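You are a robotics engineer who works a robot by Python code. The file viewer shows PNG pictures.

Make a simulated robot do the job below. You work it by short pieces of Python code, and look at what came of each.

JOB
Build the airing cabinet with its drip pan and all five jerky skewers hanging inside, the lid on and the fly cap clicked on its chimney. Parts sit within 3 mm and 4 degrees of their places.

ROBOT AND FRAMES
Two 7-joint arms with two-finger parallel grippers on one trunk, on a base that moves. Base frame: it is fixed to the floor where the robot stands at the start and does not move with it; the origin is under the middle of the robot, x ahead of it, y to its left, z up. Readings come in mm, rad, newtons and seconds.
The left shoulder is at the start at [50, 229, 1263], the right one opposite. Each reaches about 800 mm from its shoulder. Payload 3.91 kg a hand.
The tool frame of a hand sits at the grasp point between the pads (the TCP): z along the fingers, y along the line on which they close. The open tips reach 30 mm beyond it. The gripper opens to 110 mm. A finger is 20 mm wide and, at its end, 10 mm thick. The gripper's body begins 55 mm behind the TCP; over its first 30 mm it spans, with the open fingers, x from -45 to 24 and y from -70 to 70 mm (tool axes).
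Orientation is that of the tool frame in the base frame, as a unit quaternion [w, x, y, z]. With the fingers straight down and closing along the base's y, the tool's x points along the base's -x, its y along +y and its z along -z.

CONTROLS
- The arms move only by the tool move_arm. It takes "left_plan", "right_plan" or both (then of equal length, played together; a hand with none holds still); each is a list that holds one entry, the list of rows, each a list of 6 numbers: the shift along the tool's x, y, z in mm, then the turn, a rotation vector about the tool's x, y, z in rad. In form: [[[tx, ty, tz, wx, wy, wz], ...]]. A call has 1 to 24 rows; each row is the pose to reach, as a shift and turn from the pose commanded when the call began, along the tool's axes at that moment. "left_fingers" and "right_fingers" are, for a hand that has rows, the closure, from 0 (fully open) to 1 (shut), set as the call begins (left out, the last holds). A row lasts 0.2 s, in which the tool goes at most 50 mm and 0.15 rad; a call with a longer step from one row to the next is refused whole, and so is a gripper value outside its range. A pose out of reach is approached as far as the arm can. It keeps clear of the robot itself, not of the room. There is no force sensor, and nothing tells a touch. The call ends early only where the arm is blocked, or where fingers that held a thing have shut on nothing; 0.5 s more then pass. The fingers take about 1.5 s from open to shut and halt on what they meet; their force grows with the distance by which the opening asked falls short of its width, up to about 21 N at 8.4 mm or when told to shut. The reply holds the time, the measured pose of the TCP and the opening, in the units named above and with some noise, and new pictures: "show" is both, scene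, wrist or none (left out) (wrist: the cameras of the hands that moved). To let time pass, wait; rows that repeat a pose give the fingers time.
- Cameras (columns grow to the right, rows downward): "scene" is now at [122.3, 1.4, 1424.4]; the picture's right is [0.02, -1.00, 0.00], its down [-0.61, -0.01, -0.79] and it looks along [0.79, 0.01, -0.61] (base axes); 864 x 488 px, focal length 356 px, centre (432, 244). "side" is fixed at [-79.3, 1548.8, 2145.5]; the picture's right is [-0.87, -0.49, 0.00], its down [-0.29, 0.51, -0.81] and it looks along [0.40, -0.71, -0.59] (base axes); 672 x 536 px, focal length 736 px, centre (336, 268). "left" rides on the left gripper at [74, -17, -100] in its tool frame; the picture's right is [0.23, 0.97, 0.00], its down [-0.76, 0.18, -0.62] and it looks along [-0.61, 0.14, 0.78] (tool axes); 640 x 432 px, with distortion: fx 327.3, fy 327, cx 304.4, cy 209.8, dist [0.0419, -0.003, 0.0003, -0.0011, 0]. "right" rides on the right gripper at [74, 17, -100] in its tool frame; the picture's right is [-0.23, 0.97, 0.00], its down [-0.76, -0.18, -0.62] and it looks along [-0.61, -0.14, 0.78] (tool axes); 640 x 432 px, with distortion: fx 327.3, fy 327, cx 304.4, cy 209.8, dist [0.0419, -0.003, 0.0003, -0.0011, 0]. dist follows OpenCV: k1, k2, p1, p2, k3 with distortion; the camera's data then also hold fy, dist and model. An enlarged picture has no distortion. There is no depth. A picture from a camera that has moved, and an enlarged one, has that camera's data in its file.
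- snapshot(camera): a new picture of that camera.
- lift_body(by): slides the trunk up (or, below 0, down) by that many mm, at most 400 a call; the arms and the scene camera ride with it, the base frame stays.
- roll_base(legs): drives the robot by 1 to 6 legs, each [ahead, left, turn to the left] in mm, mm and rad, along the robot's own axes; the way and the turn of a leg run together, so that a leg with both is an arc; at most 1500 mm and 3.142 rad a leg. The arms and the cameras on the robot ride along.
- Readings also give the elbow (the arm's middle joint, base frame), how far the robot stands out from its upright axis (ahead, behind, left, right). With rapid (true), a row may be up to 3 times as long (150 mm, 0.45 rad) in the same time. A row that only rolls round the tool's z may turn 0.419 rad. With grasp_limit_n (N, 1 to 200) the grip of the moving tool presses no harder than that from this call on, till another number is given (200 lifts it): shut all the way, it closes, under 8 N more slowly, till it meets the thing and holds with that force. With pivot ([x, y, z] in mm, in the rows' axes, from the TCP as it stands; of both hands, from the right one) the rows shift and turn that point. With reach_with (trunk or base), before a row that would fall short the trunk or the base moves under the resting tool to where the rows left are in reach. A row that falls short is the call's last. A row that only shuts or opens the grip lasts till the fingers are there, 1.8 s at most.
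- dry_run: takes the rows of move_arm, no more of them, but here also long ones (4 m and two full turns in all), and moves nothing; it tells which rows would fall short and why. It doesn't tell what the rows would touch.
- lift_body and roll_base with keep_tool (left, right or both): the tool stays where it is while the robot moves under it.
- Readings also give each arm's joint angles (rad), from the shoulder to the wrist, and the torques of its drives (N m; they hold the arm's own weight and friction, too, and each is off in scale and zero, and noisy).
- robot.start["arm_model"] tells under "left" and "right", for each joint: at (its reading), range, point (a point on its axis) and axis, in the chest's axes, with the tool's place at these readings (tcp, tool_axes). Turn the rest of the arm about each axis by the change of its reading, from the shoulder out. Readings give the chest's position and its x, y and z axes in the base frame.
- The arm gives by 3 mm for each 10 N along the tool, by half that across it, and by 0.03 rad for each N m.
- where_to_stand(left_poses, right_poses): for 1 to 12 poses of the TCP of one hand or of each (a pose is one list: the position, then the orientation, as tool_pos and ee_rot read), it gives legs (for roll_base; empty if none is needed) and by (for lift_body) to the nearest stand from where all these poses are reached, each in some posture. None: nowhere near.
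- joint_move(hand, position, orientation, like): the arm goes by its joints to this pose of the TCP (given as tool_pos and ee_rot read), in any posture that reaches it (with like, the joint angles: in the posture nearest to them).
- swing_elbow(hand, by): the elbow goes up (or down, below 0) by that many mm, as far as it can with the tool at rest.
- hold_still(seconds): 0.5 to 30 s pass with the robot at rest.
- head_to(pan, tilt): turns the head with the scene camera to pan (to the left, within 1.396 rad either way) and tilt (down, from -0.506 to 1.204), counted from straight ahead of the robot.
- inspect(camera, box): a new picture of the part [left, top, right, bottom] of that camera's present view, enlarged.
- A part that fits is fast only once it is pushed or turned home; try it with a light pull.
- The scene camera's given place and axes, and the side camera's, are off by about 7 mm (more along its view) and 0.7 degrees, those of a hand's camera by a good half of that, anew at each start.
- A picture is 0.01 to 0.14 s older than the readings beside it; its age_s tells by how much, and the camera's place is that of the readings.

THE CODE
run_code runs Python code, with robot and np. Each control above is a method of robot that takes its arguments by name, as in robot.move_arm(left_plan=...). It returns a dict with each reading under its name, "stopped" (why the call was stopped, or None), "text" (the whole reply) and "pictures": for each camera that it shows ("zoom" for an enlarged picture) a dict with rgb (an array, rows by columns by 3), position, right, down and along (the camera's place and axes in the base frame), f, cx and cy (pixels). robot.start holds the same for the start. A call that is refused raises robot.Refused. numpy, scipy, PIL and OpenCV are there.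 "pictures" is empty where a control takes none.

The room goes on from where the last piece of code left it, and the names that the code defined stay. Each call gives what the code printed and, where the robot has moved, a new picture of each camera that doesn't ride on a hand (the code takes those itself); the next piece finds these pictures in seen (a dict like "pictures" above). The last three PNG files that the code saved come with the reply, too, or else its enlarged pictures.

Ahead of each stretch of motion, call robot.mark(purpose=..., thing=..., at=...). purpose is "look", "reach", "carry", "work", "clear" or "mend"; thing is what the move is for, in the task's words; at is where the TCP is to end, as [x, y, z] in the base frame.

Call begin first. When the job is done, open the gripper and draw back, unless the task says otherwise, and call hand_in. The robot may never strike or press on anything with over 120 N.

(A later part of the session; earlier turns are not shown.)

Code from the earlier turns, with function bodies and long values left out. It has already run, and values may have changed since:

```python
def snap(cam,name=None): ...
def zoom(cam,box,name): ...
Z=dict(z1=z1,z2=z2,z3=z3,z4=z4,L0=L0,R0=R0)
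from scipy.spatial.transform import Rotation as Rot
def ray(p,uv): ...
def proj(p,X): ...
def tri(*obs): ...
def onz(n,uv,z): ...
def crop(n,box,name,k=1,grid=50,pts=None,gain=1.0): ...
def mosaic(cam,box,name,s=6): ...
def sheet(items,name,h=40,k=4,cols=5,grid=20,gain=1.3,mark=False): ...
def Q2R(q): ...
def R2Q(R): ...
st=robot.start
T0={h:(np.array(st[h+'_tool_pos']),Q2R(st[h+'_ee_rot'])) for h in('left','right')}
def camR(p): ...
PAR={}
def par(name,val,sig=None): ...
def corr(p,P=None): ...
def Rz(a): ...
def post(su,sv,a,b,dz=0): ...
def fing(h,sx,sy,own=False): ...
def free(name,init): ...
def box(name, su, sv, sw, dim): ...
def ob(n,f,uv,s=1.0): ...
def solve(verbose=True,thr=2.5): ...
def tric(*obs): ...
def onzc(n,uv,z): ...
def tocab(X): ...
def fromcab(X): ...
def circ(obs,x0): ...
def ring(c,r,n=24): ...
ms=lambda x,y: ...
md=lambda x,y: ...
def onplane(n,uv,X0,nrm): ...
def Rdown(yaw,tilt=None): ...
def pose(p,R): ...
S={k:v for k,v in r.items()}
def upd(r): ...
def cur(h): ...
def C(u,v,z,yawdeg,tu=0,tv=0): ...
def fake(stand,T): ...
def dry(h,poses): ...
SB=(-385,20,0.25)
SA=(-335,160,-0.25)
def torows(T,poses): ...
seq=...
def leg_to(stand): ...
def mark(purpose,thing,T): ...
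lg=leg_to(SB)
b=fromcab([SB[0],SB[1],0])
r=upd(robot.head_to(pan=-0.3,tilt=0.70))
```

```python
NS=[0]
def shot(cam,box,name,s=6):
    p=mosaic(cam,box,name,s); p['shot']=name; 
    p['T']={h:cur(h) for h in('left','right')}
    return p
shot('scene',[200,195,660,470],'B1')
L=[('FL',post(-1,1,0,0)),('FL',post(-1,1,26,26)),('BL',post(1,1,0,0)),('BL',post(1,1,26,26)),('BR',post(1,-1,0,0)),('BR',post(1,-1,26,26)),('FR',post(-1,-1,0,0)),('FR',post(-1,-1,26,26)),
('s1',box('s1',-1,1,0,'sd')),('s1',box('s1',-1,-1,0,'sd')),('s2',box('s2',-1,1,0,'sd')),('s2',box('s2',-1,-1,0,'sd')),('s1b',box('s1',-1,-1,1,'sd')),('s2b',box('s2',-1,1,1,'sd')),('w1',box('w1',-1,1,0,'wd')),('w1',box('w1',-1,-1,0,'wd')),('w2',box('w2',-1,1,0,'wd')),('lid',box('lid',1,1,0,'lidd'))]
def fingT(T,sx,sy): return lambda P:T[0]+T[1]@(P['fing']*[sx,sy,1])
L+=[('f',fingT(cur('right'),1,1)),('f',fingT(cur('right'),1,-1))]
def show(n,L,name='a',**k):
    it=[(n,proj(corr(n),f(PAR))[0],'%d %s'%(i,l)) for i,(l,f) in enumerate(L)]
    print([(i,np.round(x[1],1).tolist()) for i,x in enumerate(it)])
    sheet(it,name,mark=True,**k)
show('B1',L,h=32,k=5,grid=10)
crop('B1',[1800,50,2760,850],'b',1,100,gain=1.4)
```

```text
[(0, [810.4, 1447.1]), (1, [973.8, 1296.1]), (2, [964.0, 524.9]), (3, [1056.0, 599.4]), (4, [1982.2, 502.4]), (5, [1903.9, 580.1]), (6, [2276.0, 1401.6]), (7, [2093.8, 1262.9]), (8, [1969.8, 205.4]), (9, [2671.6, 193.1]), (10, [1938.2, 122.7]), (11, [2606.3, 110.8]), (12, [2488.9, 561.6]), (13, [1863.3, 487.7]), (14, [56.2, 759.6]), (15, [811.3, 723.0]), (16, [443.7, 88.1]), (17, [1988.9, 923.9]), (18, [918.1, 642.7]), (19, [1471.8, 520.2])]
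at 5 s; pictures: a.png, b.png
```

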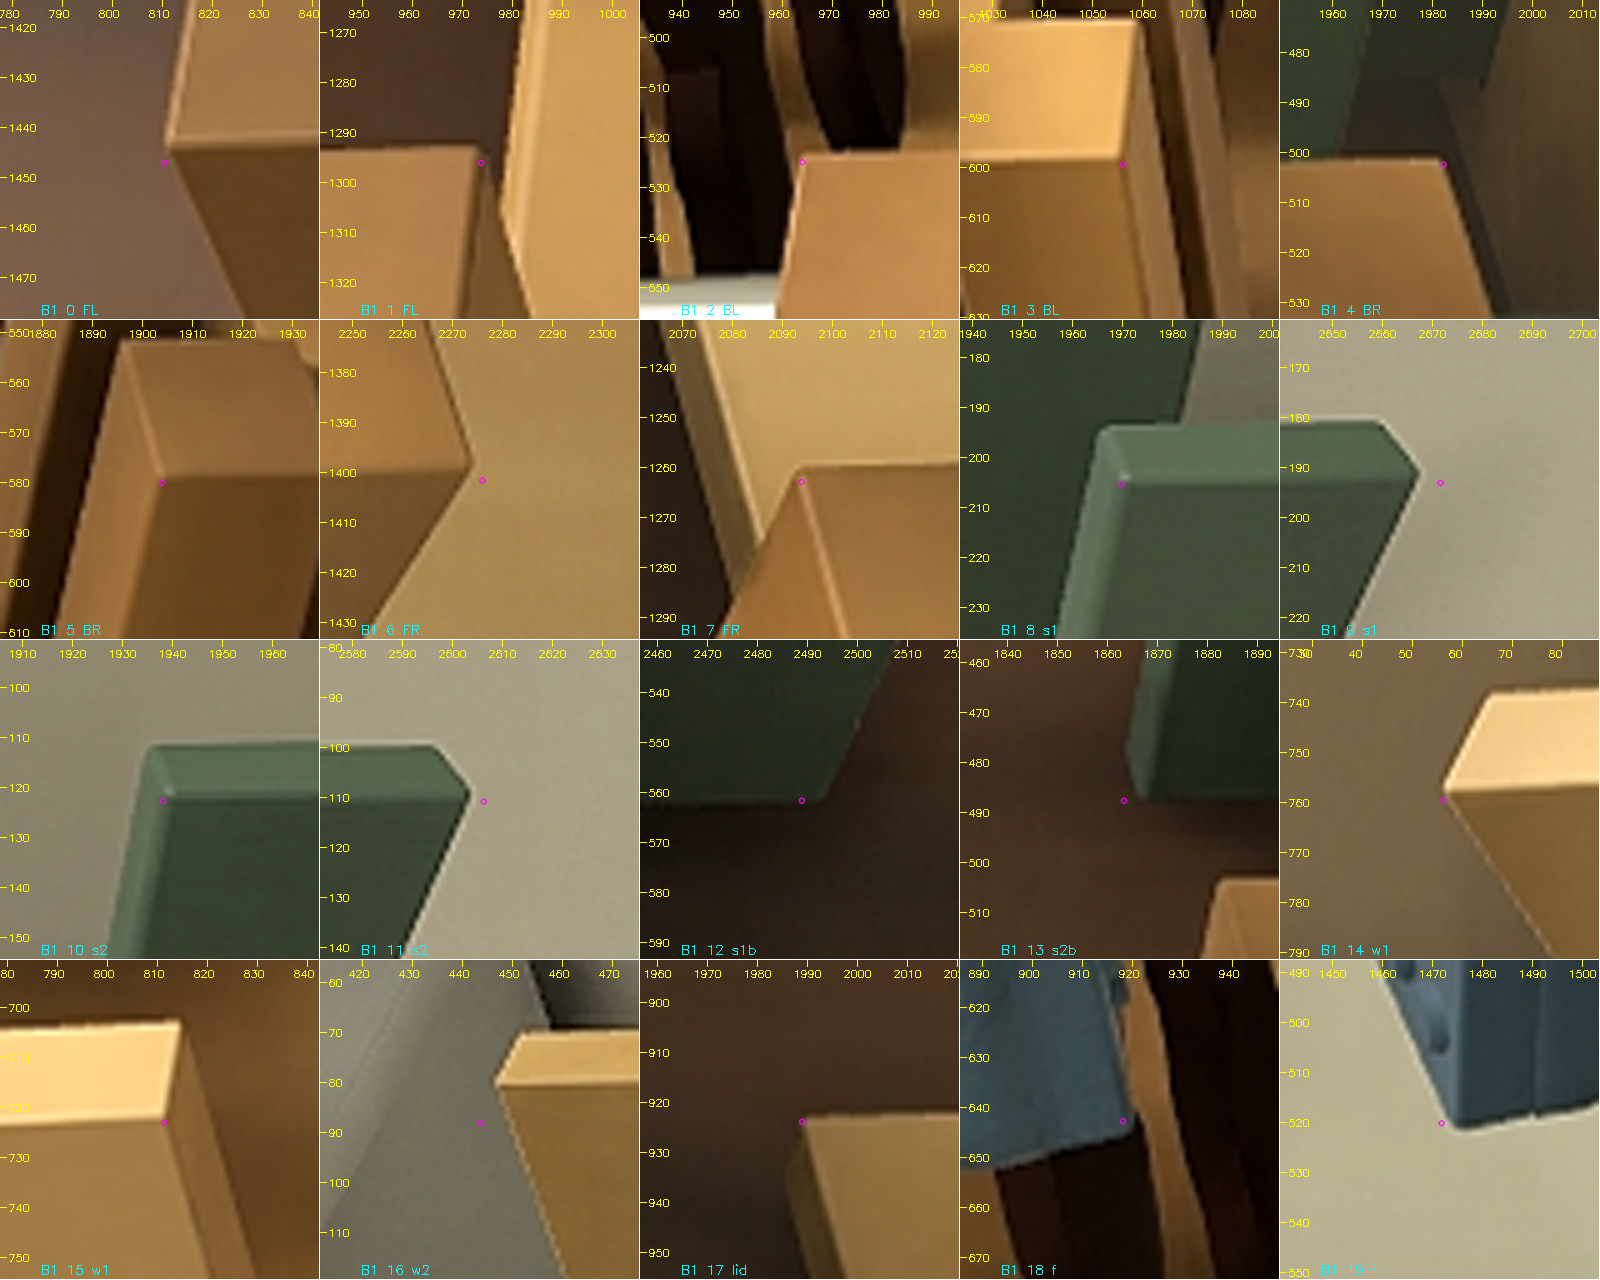

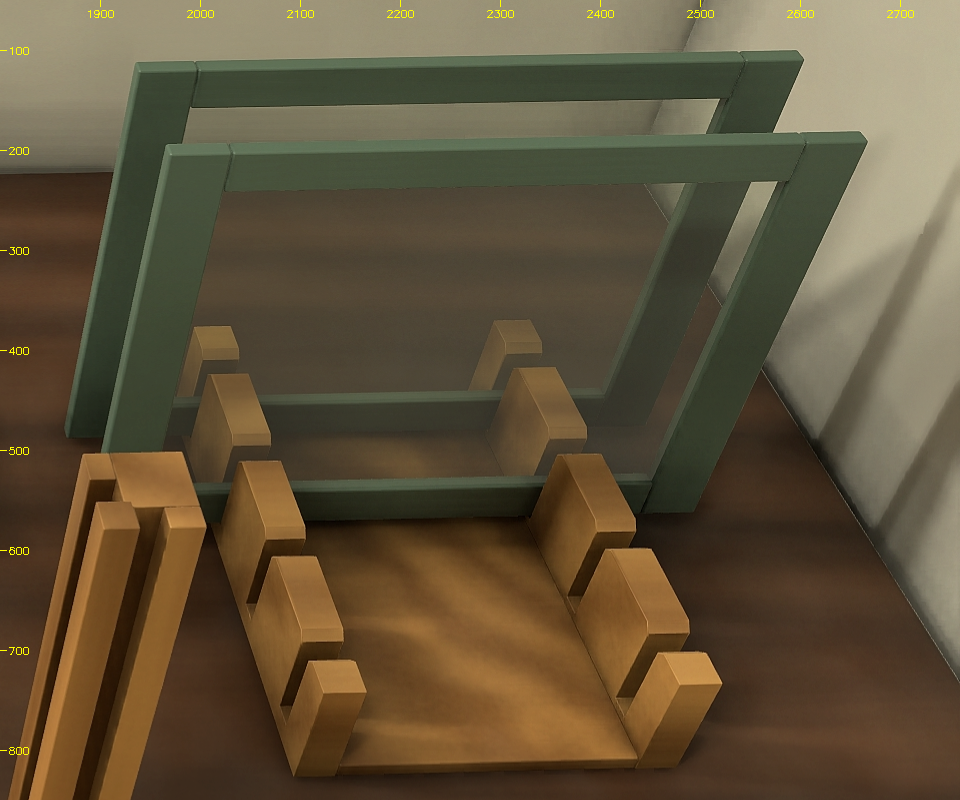

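```python
pk={0:(810.8,1444),1:(973,1292.7),2:(964,523),3:(1055,597.8),4:(1982,501),5:(1904.2,579),6:(2274.5,1398.7),7:(2093.3,1260),8:(1970.5,204.7),9:(2667.8,191.3),10:(1939,122),11:(2604,109.5),12:(2493,561.7),13:(1867,487),14:(56,757.5),15:(811.3,721.5),16:(446.7,80.5),17:(1989,923)}
for i,uv in pk.items(): ob('B1',L[i][1],uv,3 if i in(12,13) else 1)
par('tcpB1',[0,0,0],0.4); TB=cur('right')
for sy,uv in((1,(921,645)),(-1,(1474.5,522.3))): ob('B1',(lambda sy:lambda P:TB[0]+P['tcpB1']+TB[1]@(P['fing']*[1,sy,1]))(sy),uv,2)
solve(['cab','cabd','gr','w1','w2','wd','s1','s2','sd','lid','cam_right','cam_scene','shot_B1'])
for k in ['w1','w2','s1','s2','lid']: print(k,tocab(PAR[k][:3]),np.degrees(PAR[k][3]-PAR['cab'][3]))

def plan(T,wps,vmax=45,wmax=0.14,blend=40,vend=6,acc=14,vstart=10):
    """rows along a polyline with rounded corners; wps: poses or (pose, speed mm/row, blend)"""
    P=[T];V=[];Bl=[]
    for w in wps:
        if isinstance(w[0],tuple): P.append(w[0]);V.append(w[1]);Bl.append(w[2] if len(w)>2 else blend)
        else: P.append(w);V.append(vmax);Bl.append(blend)
    X=np.array([[0]*6]+torows(T,P[1:]),float); k=vmax/wmax; X[:,3:]*=k
    nrm=lambda d:np.maximum(np.linalg.norm(d[...,:3],axis=-1),np.linalg.norm(d[...,3:],axis=-1))
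    pts=[X[0]];vs=[V[0]]
    for i in range(1,len(X)):
        a=pts[-1]
        if i<len(X)-1:
            l1=nrm(X[i]-X[i-1]);l2=nrm(X[i+1]-X[i]);b=min(Bl[i-1],l1*(.5 if i>1 else .95),l2*(.5 if i<len(X)-2 else .95))
            e=X[i]-(X[i]-X[i-1])*b/l1;s=X[i]+(X[i+1]-X[i])*b/l2
        else: e=X[i]
        for t in np.linspace(0,1,200)[1:]: pts.append(a+(e-a)*t);vs.append(V[i-1])
        if i<len(X)-1:
            for t in np.linspace(0,1,60)[1:]: pts.append((1-t)**2*e+2*t*(1-t)*X[i]+t*t*s);vs.append(V[i-1] if t<.5 else V[i])
    pts=np.array(pts);v=np.array(vs,float);ds=nrm(np.diff(pts,axis=0))
    v[0]=min(v[0],vstart);v[-1]=min(v[-1],vend)
    for i in range(1,len(v)): v[i]=min(v[i],np.sqrt(v[i-1]**2+2*acc*ds[i-1]))
    for i in range(len(v)-2,-1,-1): v[i]=min(v[i],np.sqrt(v[i+1]**2+2*acc*ds[i]))
    t=np.r_[0,np.cumsum(ds/(.5*(v[1:]+v[:-1])))];n=max(1,int(np.ceil(t[-1])))
    rows=np.stack([np.interp(np.linspace(0,t[-1],n+1)[1:],t,pts[:,j]) for j in range(6)],1);rows[:,3:]/=k
    return [(T[0]+T[1]@r[:3],T[1]@Rot.from_rotvec(r[3:]).as_matrix()) for r in rows]
def state(h):
    p,R=cur(h); Rc=Rz(-PAR['cab'][3])@R; yaw=np.arctan2(-Rc[1,0],-Rc[0,0]); t=np.degrees(Rot.from_matrix(Rc@Rdown(yaw).T).as_rotvec())
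    print(h,'t',S['t'],'cab',tocab(p),'yaw %.2f tilt %.2f %.2f'%(np.degrees(yaw),t[0],t[1]),'gap',S[h+'_finger_gap'],'elbow',tocab(S[h+'_elbow']),'chest z',S['chest position'][2],'\n   q',np.round(S[h+'_joint angles'],2).tolist(),'tau',np.round(S[h+'_joint torques'],2).tolist(),S['stopped'])
def go(h,wps,gap=None,check=True,lim=None,**k):
    T=cur(h); ps=plan(T,wps,**k)
    nc=int(np.ceil(len(ps)/24)); chunks=np.array_split(np.arange(len(ps)),nc)
    if check:
        idx=np.unique(np.linspace(0,len(ps)-1,min(24,len(ps))).round().astype(int))
        t=dry(h,[ps[i] for i in idx])
        if 'every row' not in t: raise RuntimeError(t)
    for c in chunks:
        kw={h+'_plan':[torows(T,[ps[i] for i in c])]}
        if gap is not None: kw[h+'_fingers']=float(1-gap/110)
        if lim: kw['grasp_limit_n']=lim
        r=upd(robot.move_arm(**kw)); T=ps[c[-1]]
        if r['stopped']: print(r['text']); state(h); raise RuntimeError(r['stopped'])
    print(len(ps),'rows'); state(h); return r
def grip(h,gap,lim=None):
    kw={h+'_plan':[[[0,0,0,0,0,0]]],h+'_fingers':float(1-gap/110)}
    if lim: kw['grasp_limit_n']=lim
    r=upd(robot.move_arm(**kw)); state(h); return r
state('right')
G=C(243.5,-41.6,905,-90)
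mark('reach','drip pan',C(243.5,-41.6,857,-90))
r=go('right',[C(225,-35,1090,-75),G],gap=30,blend=60); print(r['text'])
snap('right','a'); shot('scene',[390,230,534,311],'p1'); crop('p1',[0,0,900,500],'b',1.5,50)
```

```text
B1 rms 0.51 []
MD rms 0.29 []
ML rms 0.26 []
MR rms 0.28 []
MS rms 0.59 [([311.0, 503.0], [0.4, -4.0])]
lp rms 0.35 []
cam_scene [-0.012, -0.0074, -0.0043, -6.7867, 1.9593, 6.3697] +- [0.0014, 0.0015, 0.0013, 0.5763, 0.6058, 0.6909]
cam_right [0.0068, 0.0015, -0.0017, -2.4569, 0.1107, 3.7638] +- [0.0018, 0.0018, 0.0017, 0.5752, 0.5799, 0.6833]
cab [616.355, 109.9291, 1013.8889, 0.0844] +- [0.4926, 0.2937, 0.5686, 0.001]
cabd [110.7585, 130.7133, 25.6976] +- [0.1902, 0.1849, 0.0654]
gr [9.0648, 16.6763] +- [0.103, 0.1112]
w1 [662.1622, 371.7852, 990.0665, 0.1149] +- [0.6352, 0.5163, 0.641, 0.0016]
w2 [943.324, 387.3995, 990.2224, 0.085] +- [1.1187, 0.7472, 0.7642, 0.0044]
wd [2.8944, 90.8807, 168.6295] +- [0.1155, 0.1702, 0.7982]
s1 [893.8716, -141.9326, 998.0988, 0.084] +- [1.118, 0.7601, 0.7599, 0.0029]
s2 [937.9529, -138.2347, 997.7448, 0.0848] +- [1.2061, 0.7916, 0.7766, 0.0032]
sd [2.8578, 110.6991, 171.5897] +- [0.2038, 0.3081, 1.1441]
lid [628.3739, -187.9615, 833.7348, 0.0843] +- [0.7498, 0.6333, 0.9053, 0.0013]
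shot_B1 [-0.0, -0.0001, -0.0002, -0.0068, 0.1095, -0.0243] +- [0.0011, 0.0011, 0.0011, 0.3414, 0.3446, 0.3304]
w1 [ 67.7 257.1 990.1] 1.7476577612323456
w2 [349.2 248.9 990.2] 0.03491098485353283
s1 [ 255.3 -274.3  998.1] -0.018384445160415798
s2 [ 299.5 -274.4  997.7] 0.027079118874225407
lid [ -13.1 -297.8  833.7] -0.005300861790402438
right t 4.5 cab [  25.2   63.5 1127.5] yaw 15.09 tilt 0.24 -0.09 gap 109.9 elbow [ -36.6 -198.6 1454.6] chest z 1263.8 
   q [2.3, 0.29, -2.26, 1.85, -0.93, 1.05, -2.0] tau [11.97, -0.08, 4.89, -3.55, -0.06, 0.17, -0.03] None
18 rows
right t 8.5 cab [242.5 -44.3 907. ] yaw -90.05 tilt -0.32 0.01 gap 29.5 elbow [  30.5 -203.3 1239. ] chest z 1263.4 
   q [1.52, 0.36, -2.18, 0.88, -1.18, 1.07, -0.87] tau [16.78, -0.85, 4.33, -2.15, -0.15, 0.1, 0.02] None
t: 8.5
left_tool_pos: [566.1, 510.6, 1181.5]
left_ee_rot: [-0.001, -0.173, 0.985, 0.0]
left_finger_gap: 110.0
left_joint angles: [1.789, 0.949, -1.517, 1.73, -1.405, 1.777, -2.339]
left_joint torques: [11.19, -0.84, 5.61, -1.16, 0.07, 0.06, -0.05]
left_elbow: [293.1, 621.9, 1307.2]
right_tool_pos: [861.7, 86.2, 907.0]
right_ee_rot: [0.002, 0.677, 0.736, -0.002]
right_finger_gap: 29.5
right_joint angles: [1.52, 0.358, -2.182, 0.883, -1.18, 1.068, -0.869]
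right_joint torques: [16.78, -0.85, 4.33, -2.15, -0.15, 0.1, 0.02]
right_elbow: [663.9, -90.1, 1239.0]
right joints allow a turn about the tool's z of: [3.84, -2.094]
trunk travel left (down, up): [-483.0, 20.0]
robot x, y, heading: [224.4, 94.5, 0.351]
stands out: [654.0, 295.0, 533.0, 394.0]
chest position: [226.3, 97.1, 1263.4]
chest axes: [[0.94, 0.3411, -0.0001], [-0.3411, 0.94, 0.0], [0.0001, 0.0, 1.0]]
head pan, tilt: [-0.3, 0.702]
at 8 s; pictures: scene, side, a.png, b.png
```

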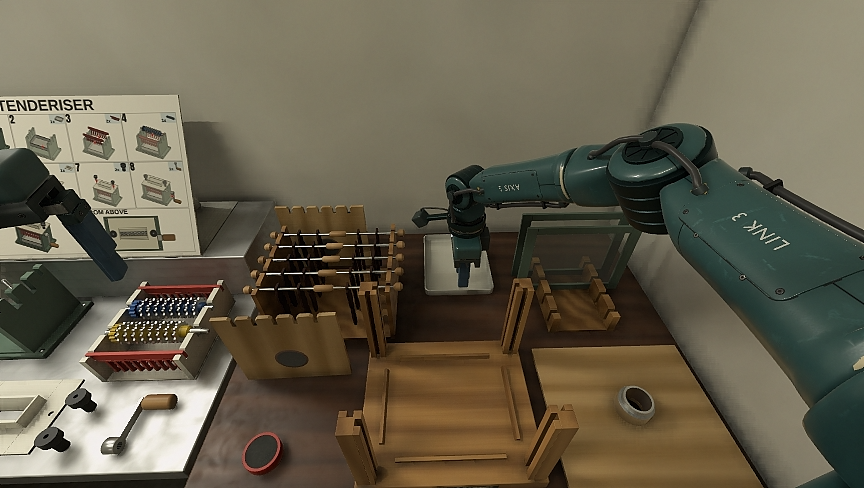

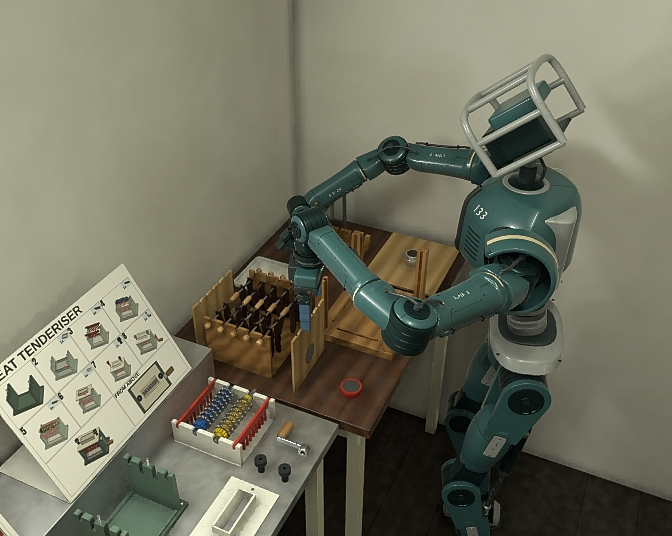

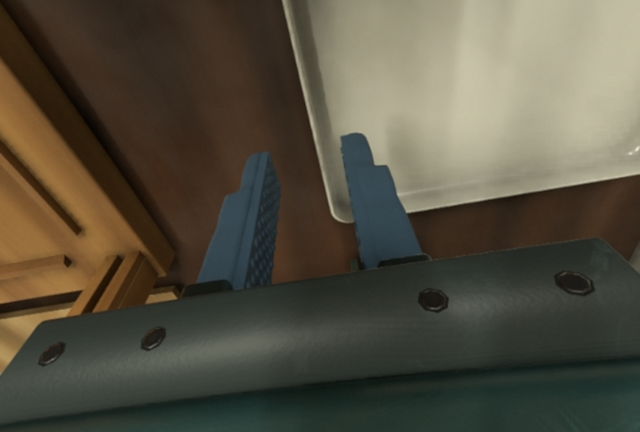

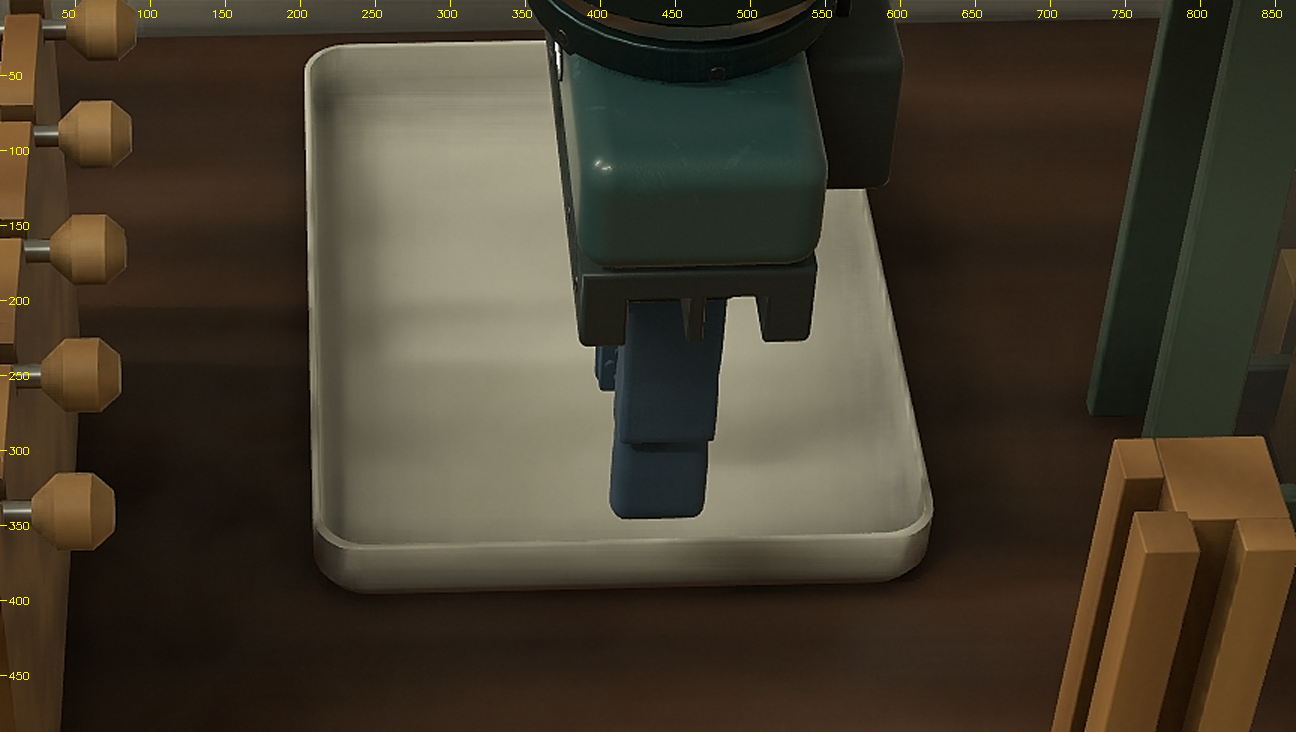

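```python
def snap(cam,name=None):
    r=robot.snapshot(camera=cam); p=r['pictures'][cam]; p['cam']=cam; p['shot']=name or ''
    p['T']={h:cur(h) for h in('left','right')}
    if name: Z[name]=p
    return p
def rect(cu,cv,z,hu,hv,n=8):
    c=[(-hu,-hv),(hu,-hv),(hu,hv),(-hu,hv)];o=[]
    for i in range(4):
        for t in np.linspace(0,1,n,endpoint=False):
            q=np.array(c[i])*(1-t)+np.array(c[(i+1)%4])*t; o.append(fromcab([cu+q[0],cv+q[1],z]))
    return np.array(o)
shot('right',[200,0,520,260],'h1',s=2)
crop('h1',[0,0,900,900],'a',1.6,50,pts=proj(corr('h1'),rect(337.2,-41.8,840.5,95,75,16)))
RC={h:T0[h][1].T@camR(st['pictures'][h]) for h in T0}
for i in range(3):
    p=snap('right'); R=camR(p)@RC['right'].T; print(tocab(p['position']-R@[74.4,17.3,-100]),np.degrees(Rot.from_matrix(R@cur('right')[1].T).as_rotvec()).round(2).tolist())
print(robot.snapshot(camera='right')['text'])
```

```text
[241.7 -45.6 906.9] [0.16, 0.08, 0.06]
[241.7 -45.6 906.9] [0.16, 0.08, 0.06]
[241.7 -45.6 906.9] [0.16, 0.08, 0.06]
taken
at 8 s; pictures: a.png
```

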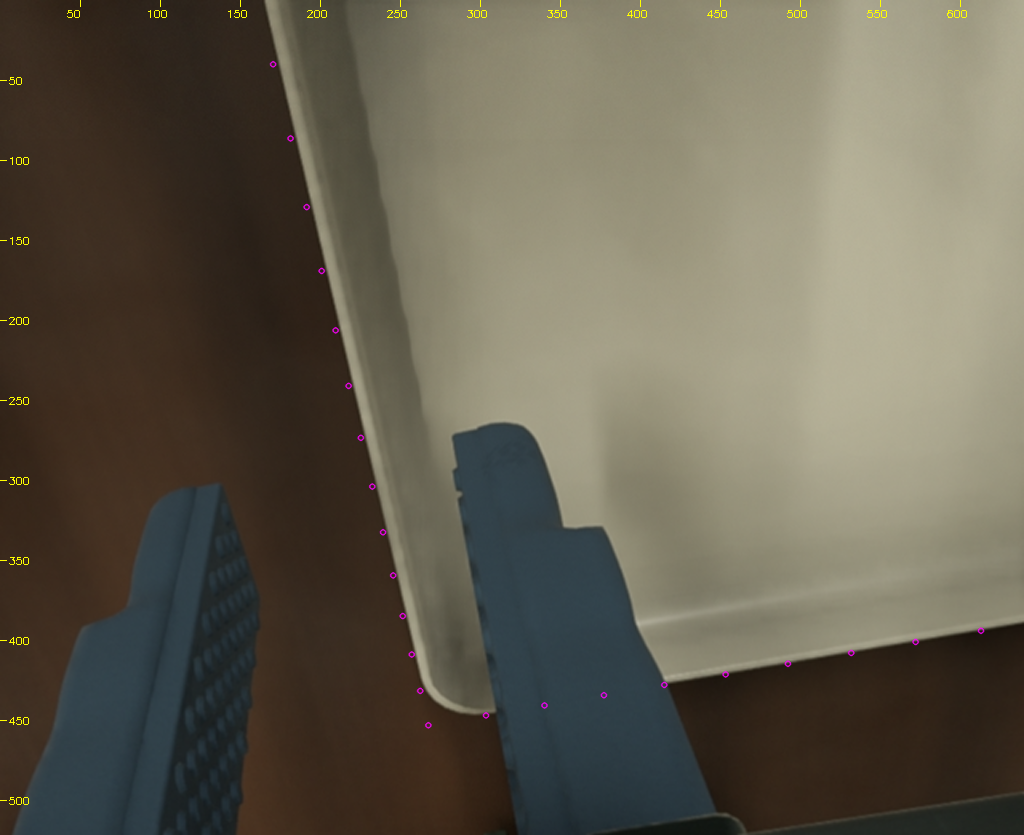

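```python
go('right',[C(243.4,-41.6,857,-90)],vend=4)
grip('right',0)
mark('carry','drip pan',C(0,-94,880,0))
Tg=cur('right')
go('right',[(Tg[0]+[0,0,60],Tg[1])],vstart=5)
shot('right',[200,0,640,260],'h2',s=2); shot('scene',[390,215,534,296],'p2')
def inhand(X,Tg,T): return (np.atleast_2d(X)-Tg[0])@Tg[1]@T[1].T+T[0]
PAN=rect(337.4,-41.6,840.5,95,75,16)
X=inhand(PAN,Tg,cur('right'))
crop('h2',[0,0,900,900],'a',1.4,50,pts=proj(corr('h2'),X)); crop('p2',[0,0,900,500],'b',1.5,50,pts=proj(corr('p2'),X))
```

```text
3 rows
right t 9.5 cab [243.3 -41.2 854.5] yaw -89.89 tilt 0.08 0.08 gap 29.5 elbow [  21.2 -178.6 1196.5] chest z 1263.4 
   q [1.38, 0.29, -2.16, 0.71, -1.17, 1.02, -0.95] tau [16.42, -1.03, 4.0, -2.65, -0.04, 0.2, -0.06] None
right t 10.2 cab [243.3 -41.1 854.5] yaw -89.89 tilt 0.08 0.08 gap 2.7 elbow [  23.  -177.6 1195.6] chest z 1263.4 
   q [1.38, 0.29, -2.15, 0.71, -1.17, 1.02, -0.95] tau [16.65, -0.29, 3.71, -2.48, -0.09, 0.18, -0.01] None
4 rows
right t 11.7 cab [241.6 -39.8 916.3] yaw -89.80 tilt 0.08 0.08 gap 2.7 elbow [  29.1 -198.1 1245. ] chest z 1262.9 
   q [1.55, 0.36, -2.2, 0.9, -1.15, 1.07, -0.87] tau [18.25, -0.41, 4.61, -2.69, -0.27, -0.05, 0.03] None
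at 12 s; pictures: scene, side, a.png, b.png
```

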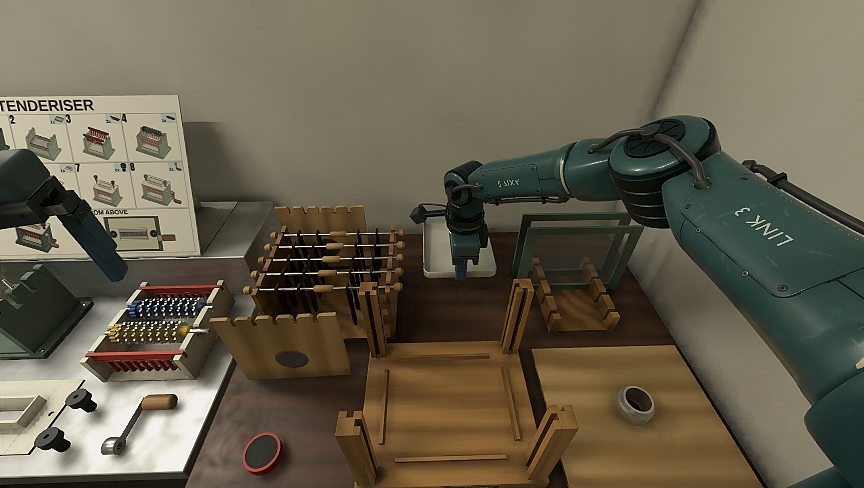

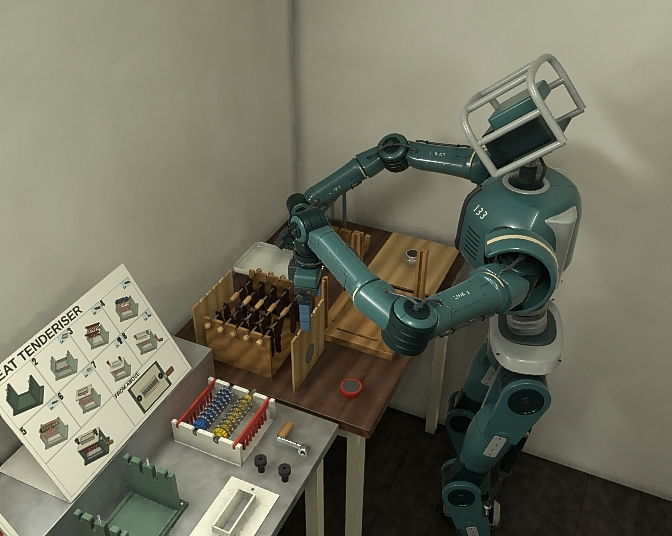

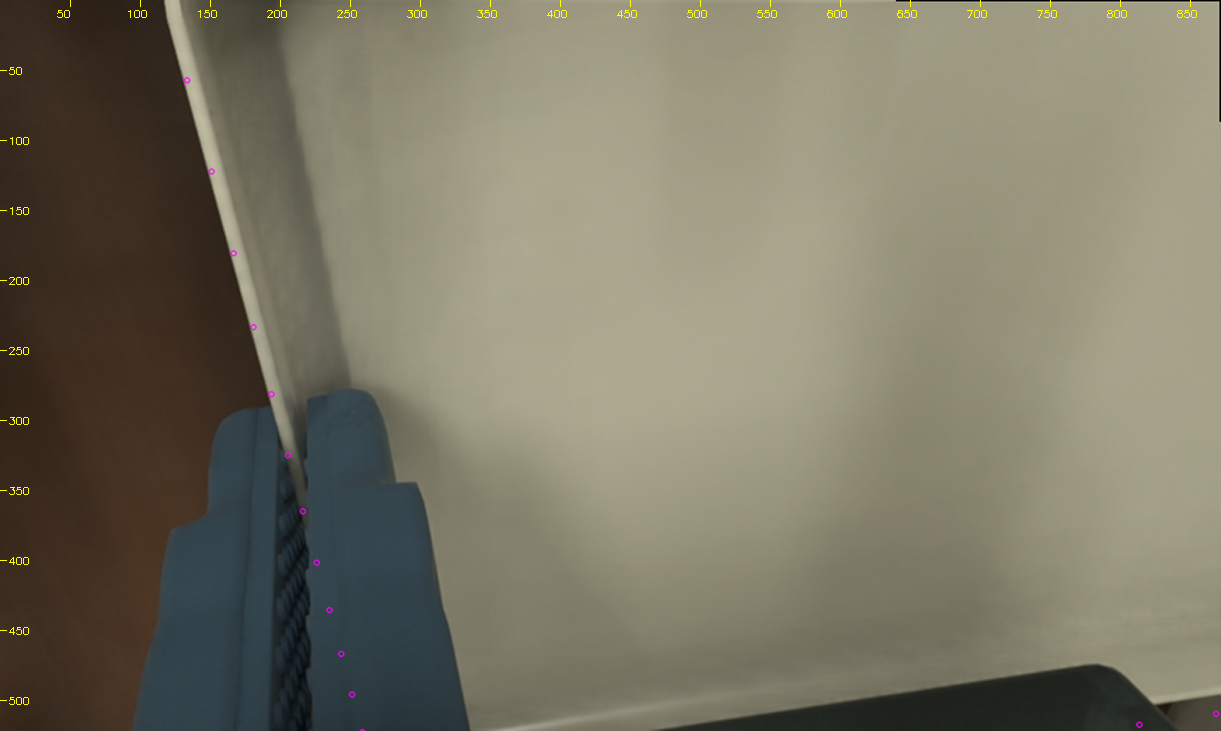

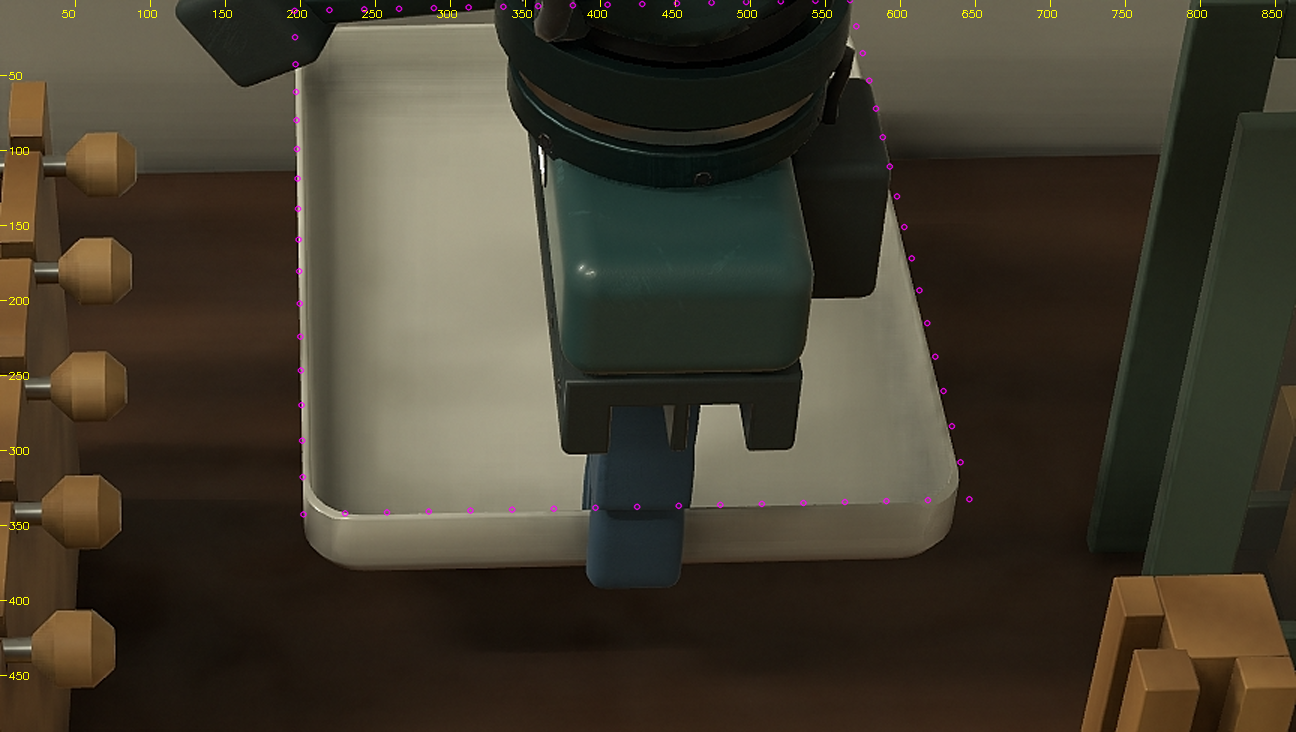

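```python
CMD={'left':cur('left')}; p,R=cur('right'); CMD['right']=(p+Rz(PAR['cab'][3])@[1.2,-1.1,-0.4],R)
def go(h,wps,gap=None,check=True,lim=None,rel=False,learn=0.3,**k):
    T=cur(h) if rel else CMD[h]; ps=plan(T,wps,**k)
    nc=int(np.ceil(len(ps)/24)); chunks=np.array_split(np.arange(len(ps)),nc)
    if check:
        idx=np.unique(np.linspace(0,len(ps)-1,min(24,len(ps))).round().astype(int))
        t=robot.dry_run(**{h+'_plan':[torows(T,[ps[i] for i in idx])]})['text']
        if 'every row' not in t: raise RuntimeError(t)
    for c in chunks:
        rows=torows(T,[ps[i] for i in c]); kw={h+'_plan':[rows]}
        if gap is not None: kw[h+'_fingers']=float(1-gap/110)
        if lim: kw['grasp_limit_n']=lim
        r=upd(robot.move_arm(**kw)); T=ps[c[-1]]
        p,R=CMD[h]; CMD[h]=(p+R@rows[-1][:3],R@Rot.from_rotvec(rows[-1][3:]).as_matrix())
        if r['stopped']: print(r['text']); state(h); CMD[h]=cur(h); raise RuntimeError(r['stopped'])
    p,R=CMD[h]; pm,Rm=cur(h); w=Rot.from_matrix(Rm@R.T).as_rotvec(); Rc=Rz(-PAR['cab'][3])
    print(len(ps),'rows; meas-cmd',Rc@(pm-p),np.degrees(Rc@w).round(2).tolist())
    CMD[h]=(p+learn*(pm-p),Rot.from_rotvec(learn*w).as_matrix()@R)
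    state(h); return r
go('right',[(C(242,-42,1080,-90),45,50),(C(0,-94.8,1080,0,tu=1.5),45,25),C(0,-94.8,895,0,tu=1.5)])
shot('scene',[360,335,550,475],'p3'); shot('right',[0,0,640,280],'h3',s=2)
X=inhand(PAN,Tg,cur('right'))
crop('h3',[0,0,1400,900],'a',1,50,pts=proj(corr('h3'),X)); crop('p3',[0,0,1400,900],'b',1.1,50,pts=proj(corr('p3'),X))
```

```text
21 rows; meas-cmd [-0.1  0.5 -1.3] [-0.14, -0.29, -0.14]
right t 16.4 cab [ -0.1 -94.3 893.7] yaw -0.14 tilt 1.36 -0.29 gap 2.7 elbow [ -20.8 -353.7 1245.9] chest z 1262.6 
   q [1.53, 0.88, -2.18, 2.08, -1.95, 1.01, -1.56] tau [11.09, -0.3, 6.04, 1.49, 0.01, 0.0, -0.05] None
at 16 s; pictures: scene, side, a.png, b.png
```

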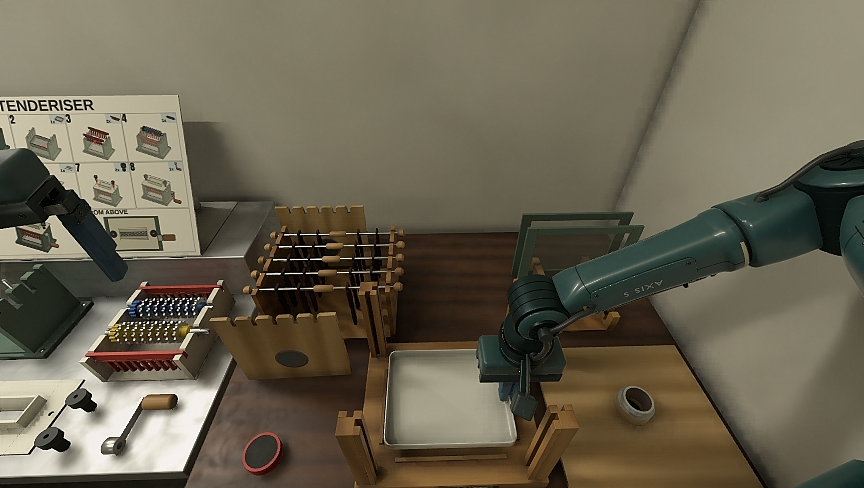

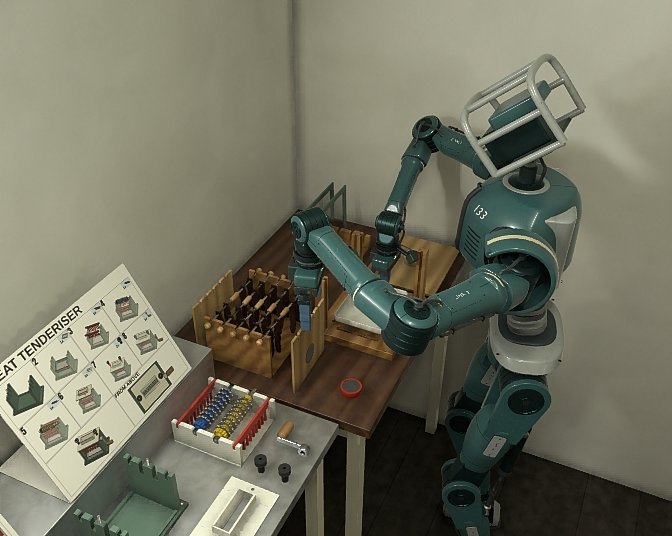

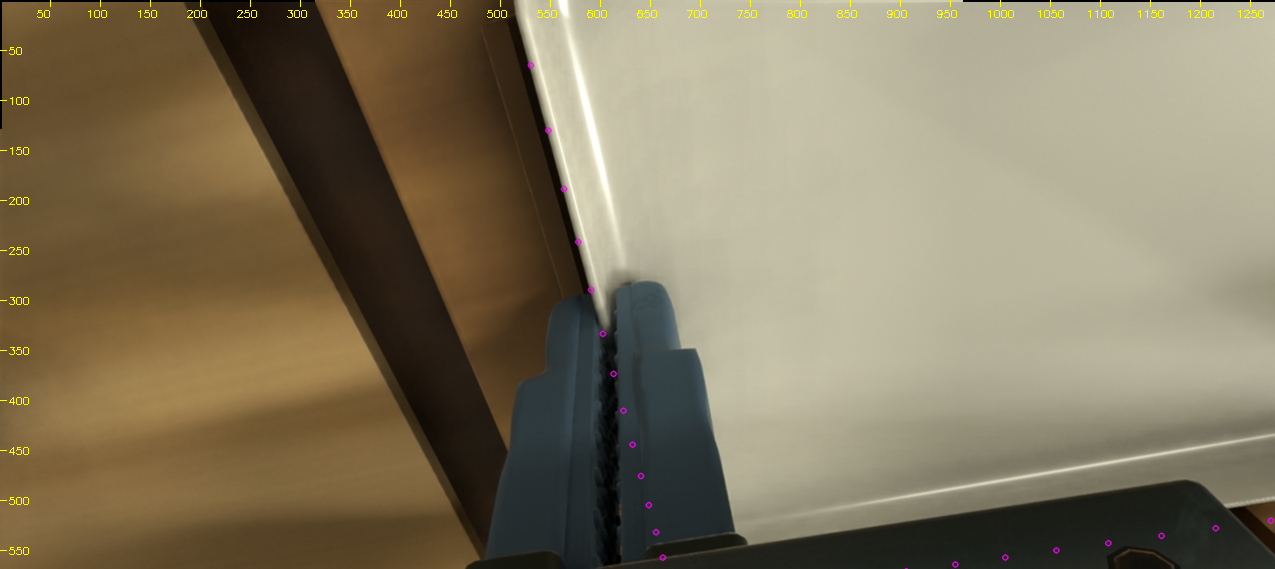

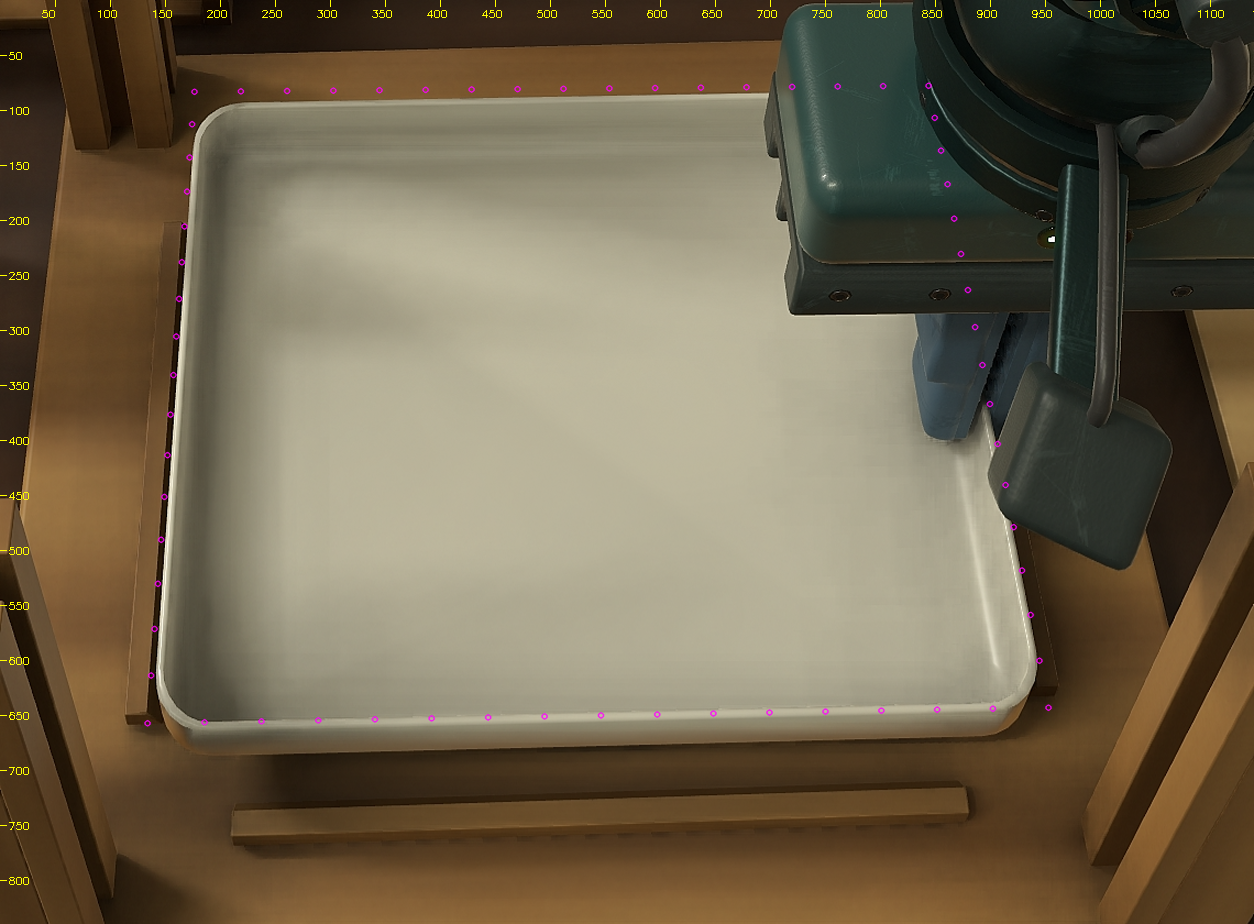

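```python
ms=lambda x,y:(1250+x/1.2,660+y/1.2); pp=lambda x,y:(x/1.1,y/1.1)
for a,b in [((122,510),(232,811)),((121,526),(231,837)),((123,539),(233,845)),((729,479),(965,786)),((731,493),(968,812)),((730,504),(966,820)),((40,452),(126,715)),((40,464),(128,724))]:
    X,e=tric(('MS',ms(*a)),('p3',pp(*b))); print(tocab(X),e)
for uv,z in [((260,102),877),((740,93),878),((230,723),877),((960,704),878),((192,200),876),((158,660),876),((1030,620),878)]: print(tocab(onzc('p3',pp(*uv),z)))
```

```text
[-79.4  80.  849.2] [0.2 0.2]
[-84.4  79.8 849. ] [0. 0.]
[-84.1  80.  843.2] [0.2 0.2]
[-79.1 -79.9 848.8] [0.2 0.2]
[-84.3 -79.8 849.5] [0.2 0.2]
[-84.6 -79.7 845.3] [0.1 0.1]
[-59.2 104.5 848.7] [0.1 0.1]
[-59.6 104.9 844.3] [0.5 0.5]
[ 77.7  78.4 877. ]
[ 76.1 -46.4 878. ]
[-71.7  78.7 877. ]
[-72.9 -76.3 878. ]
[ 50.9  94.4 876. ]
[-58.3  95.  876. ]
[-56.4 -94.7 878. ]
at 16 s; pictures: none, as the robot has not moved
```

```python
go('right',[C(-1.2,-94.5,880,0.4,tu=1.1,tv=-0.2)],rel=True,vend=3,vstart=5)
mark('clear','drip pan',C(0,-94,1060,0))
grip('right',20)
s2=tocab(PAR['s2'][:3])
mark('reach','back screen',C(s2[0],s2[1],1008,-90))
go('right',[(C(0,-94,1085,0),45,35),(C(s2[0],s2[1],1085,-90),45,30),C(s2[0],s2[1],1042,-90)],gap=24)
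shot('scene',[360,335,550,475],'p4'); shot('right',[150,0,470,280],'h4',s=2)
def boxedges(nm,dim,n=8):
    c=[box(nm,a,b,d,dim)(PAR) for a in(-1,1) for b,d in((-1,0),(1,0),(1,1),(-1,1))]; o=[]
    for j in (0,4):
        for i in range(4):
            o+=[c[j+i]*(1-t)+c[j+(i+1)%4]*t for t in np.linspace(0,1,n,endpoint=False)]
    return np.array(o)
crop('h4',[0,0,1400,900],'a',1.4,50,pts=proj(corr('h4'),boxedges('s2','sd',16)),gain=1.3); crop('p4',[0,0,1400,900],'b',1.1,50,pts=proj(corr('p4'),rect(0,0,862.5,75,95,12)))
```

```text
2 rows; meas-cmd [ 0.3  2.  -0.2] [0.4, -0.18, -0.06]
right t 17.3 cab [ -0.9 -92.9 880.7] yaw 0.44 tilt 1.60 -0.18 gap 2.7 elbow [ -14.6 -348.1 1235.8] chest z 1262.6 
   q [1.5, 0.87, -2.18, 2.05, -1.97, 0.99, -1.57] tau [10.44, -1.13, 6.09, 1.4, -0.06, 0.02, 0.01] None
right t 18.1 cab [ -0.8 -92.7 880.5] yaw 0.33 tilt 1.38 0.17 gap 19.6 elbow [ -15.7 -344.3 1236.1] chest z 1262.6 
   q [1.5, 0.86, -2.18, 2.04, -1.96, 0.99, -1.57] tau [9.72, -0.14, 5.07, 1.27, -0.08, 0.09, -0.04] None
19 rows; meas-cmd [ 1.  -1.5 -2.7] [0.33, 0.15, -0.21]
right t 22.4 cab [ 300.6 -275.8 1039.3] yaw -90.21 tilt 0.33 0.15 gap 23.6 elbow [   4.1 -307.1 1271.6] chest z 1262.6 
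   q [1.64, 0.72, -1.97, 0.66, -1.25, 1.4, -1.4] tau [16.05, -0.87, 4.05, -2.03, -0.16, 0.08, 0.01] None
at 22 s; pictures: scene, side, a.png, b.png
```

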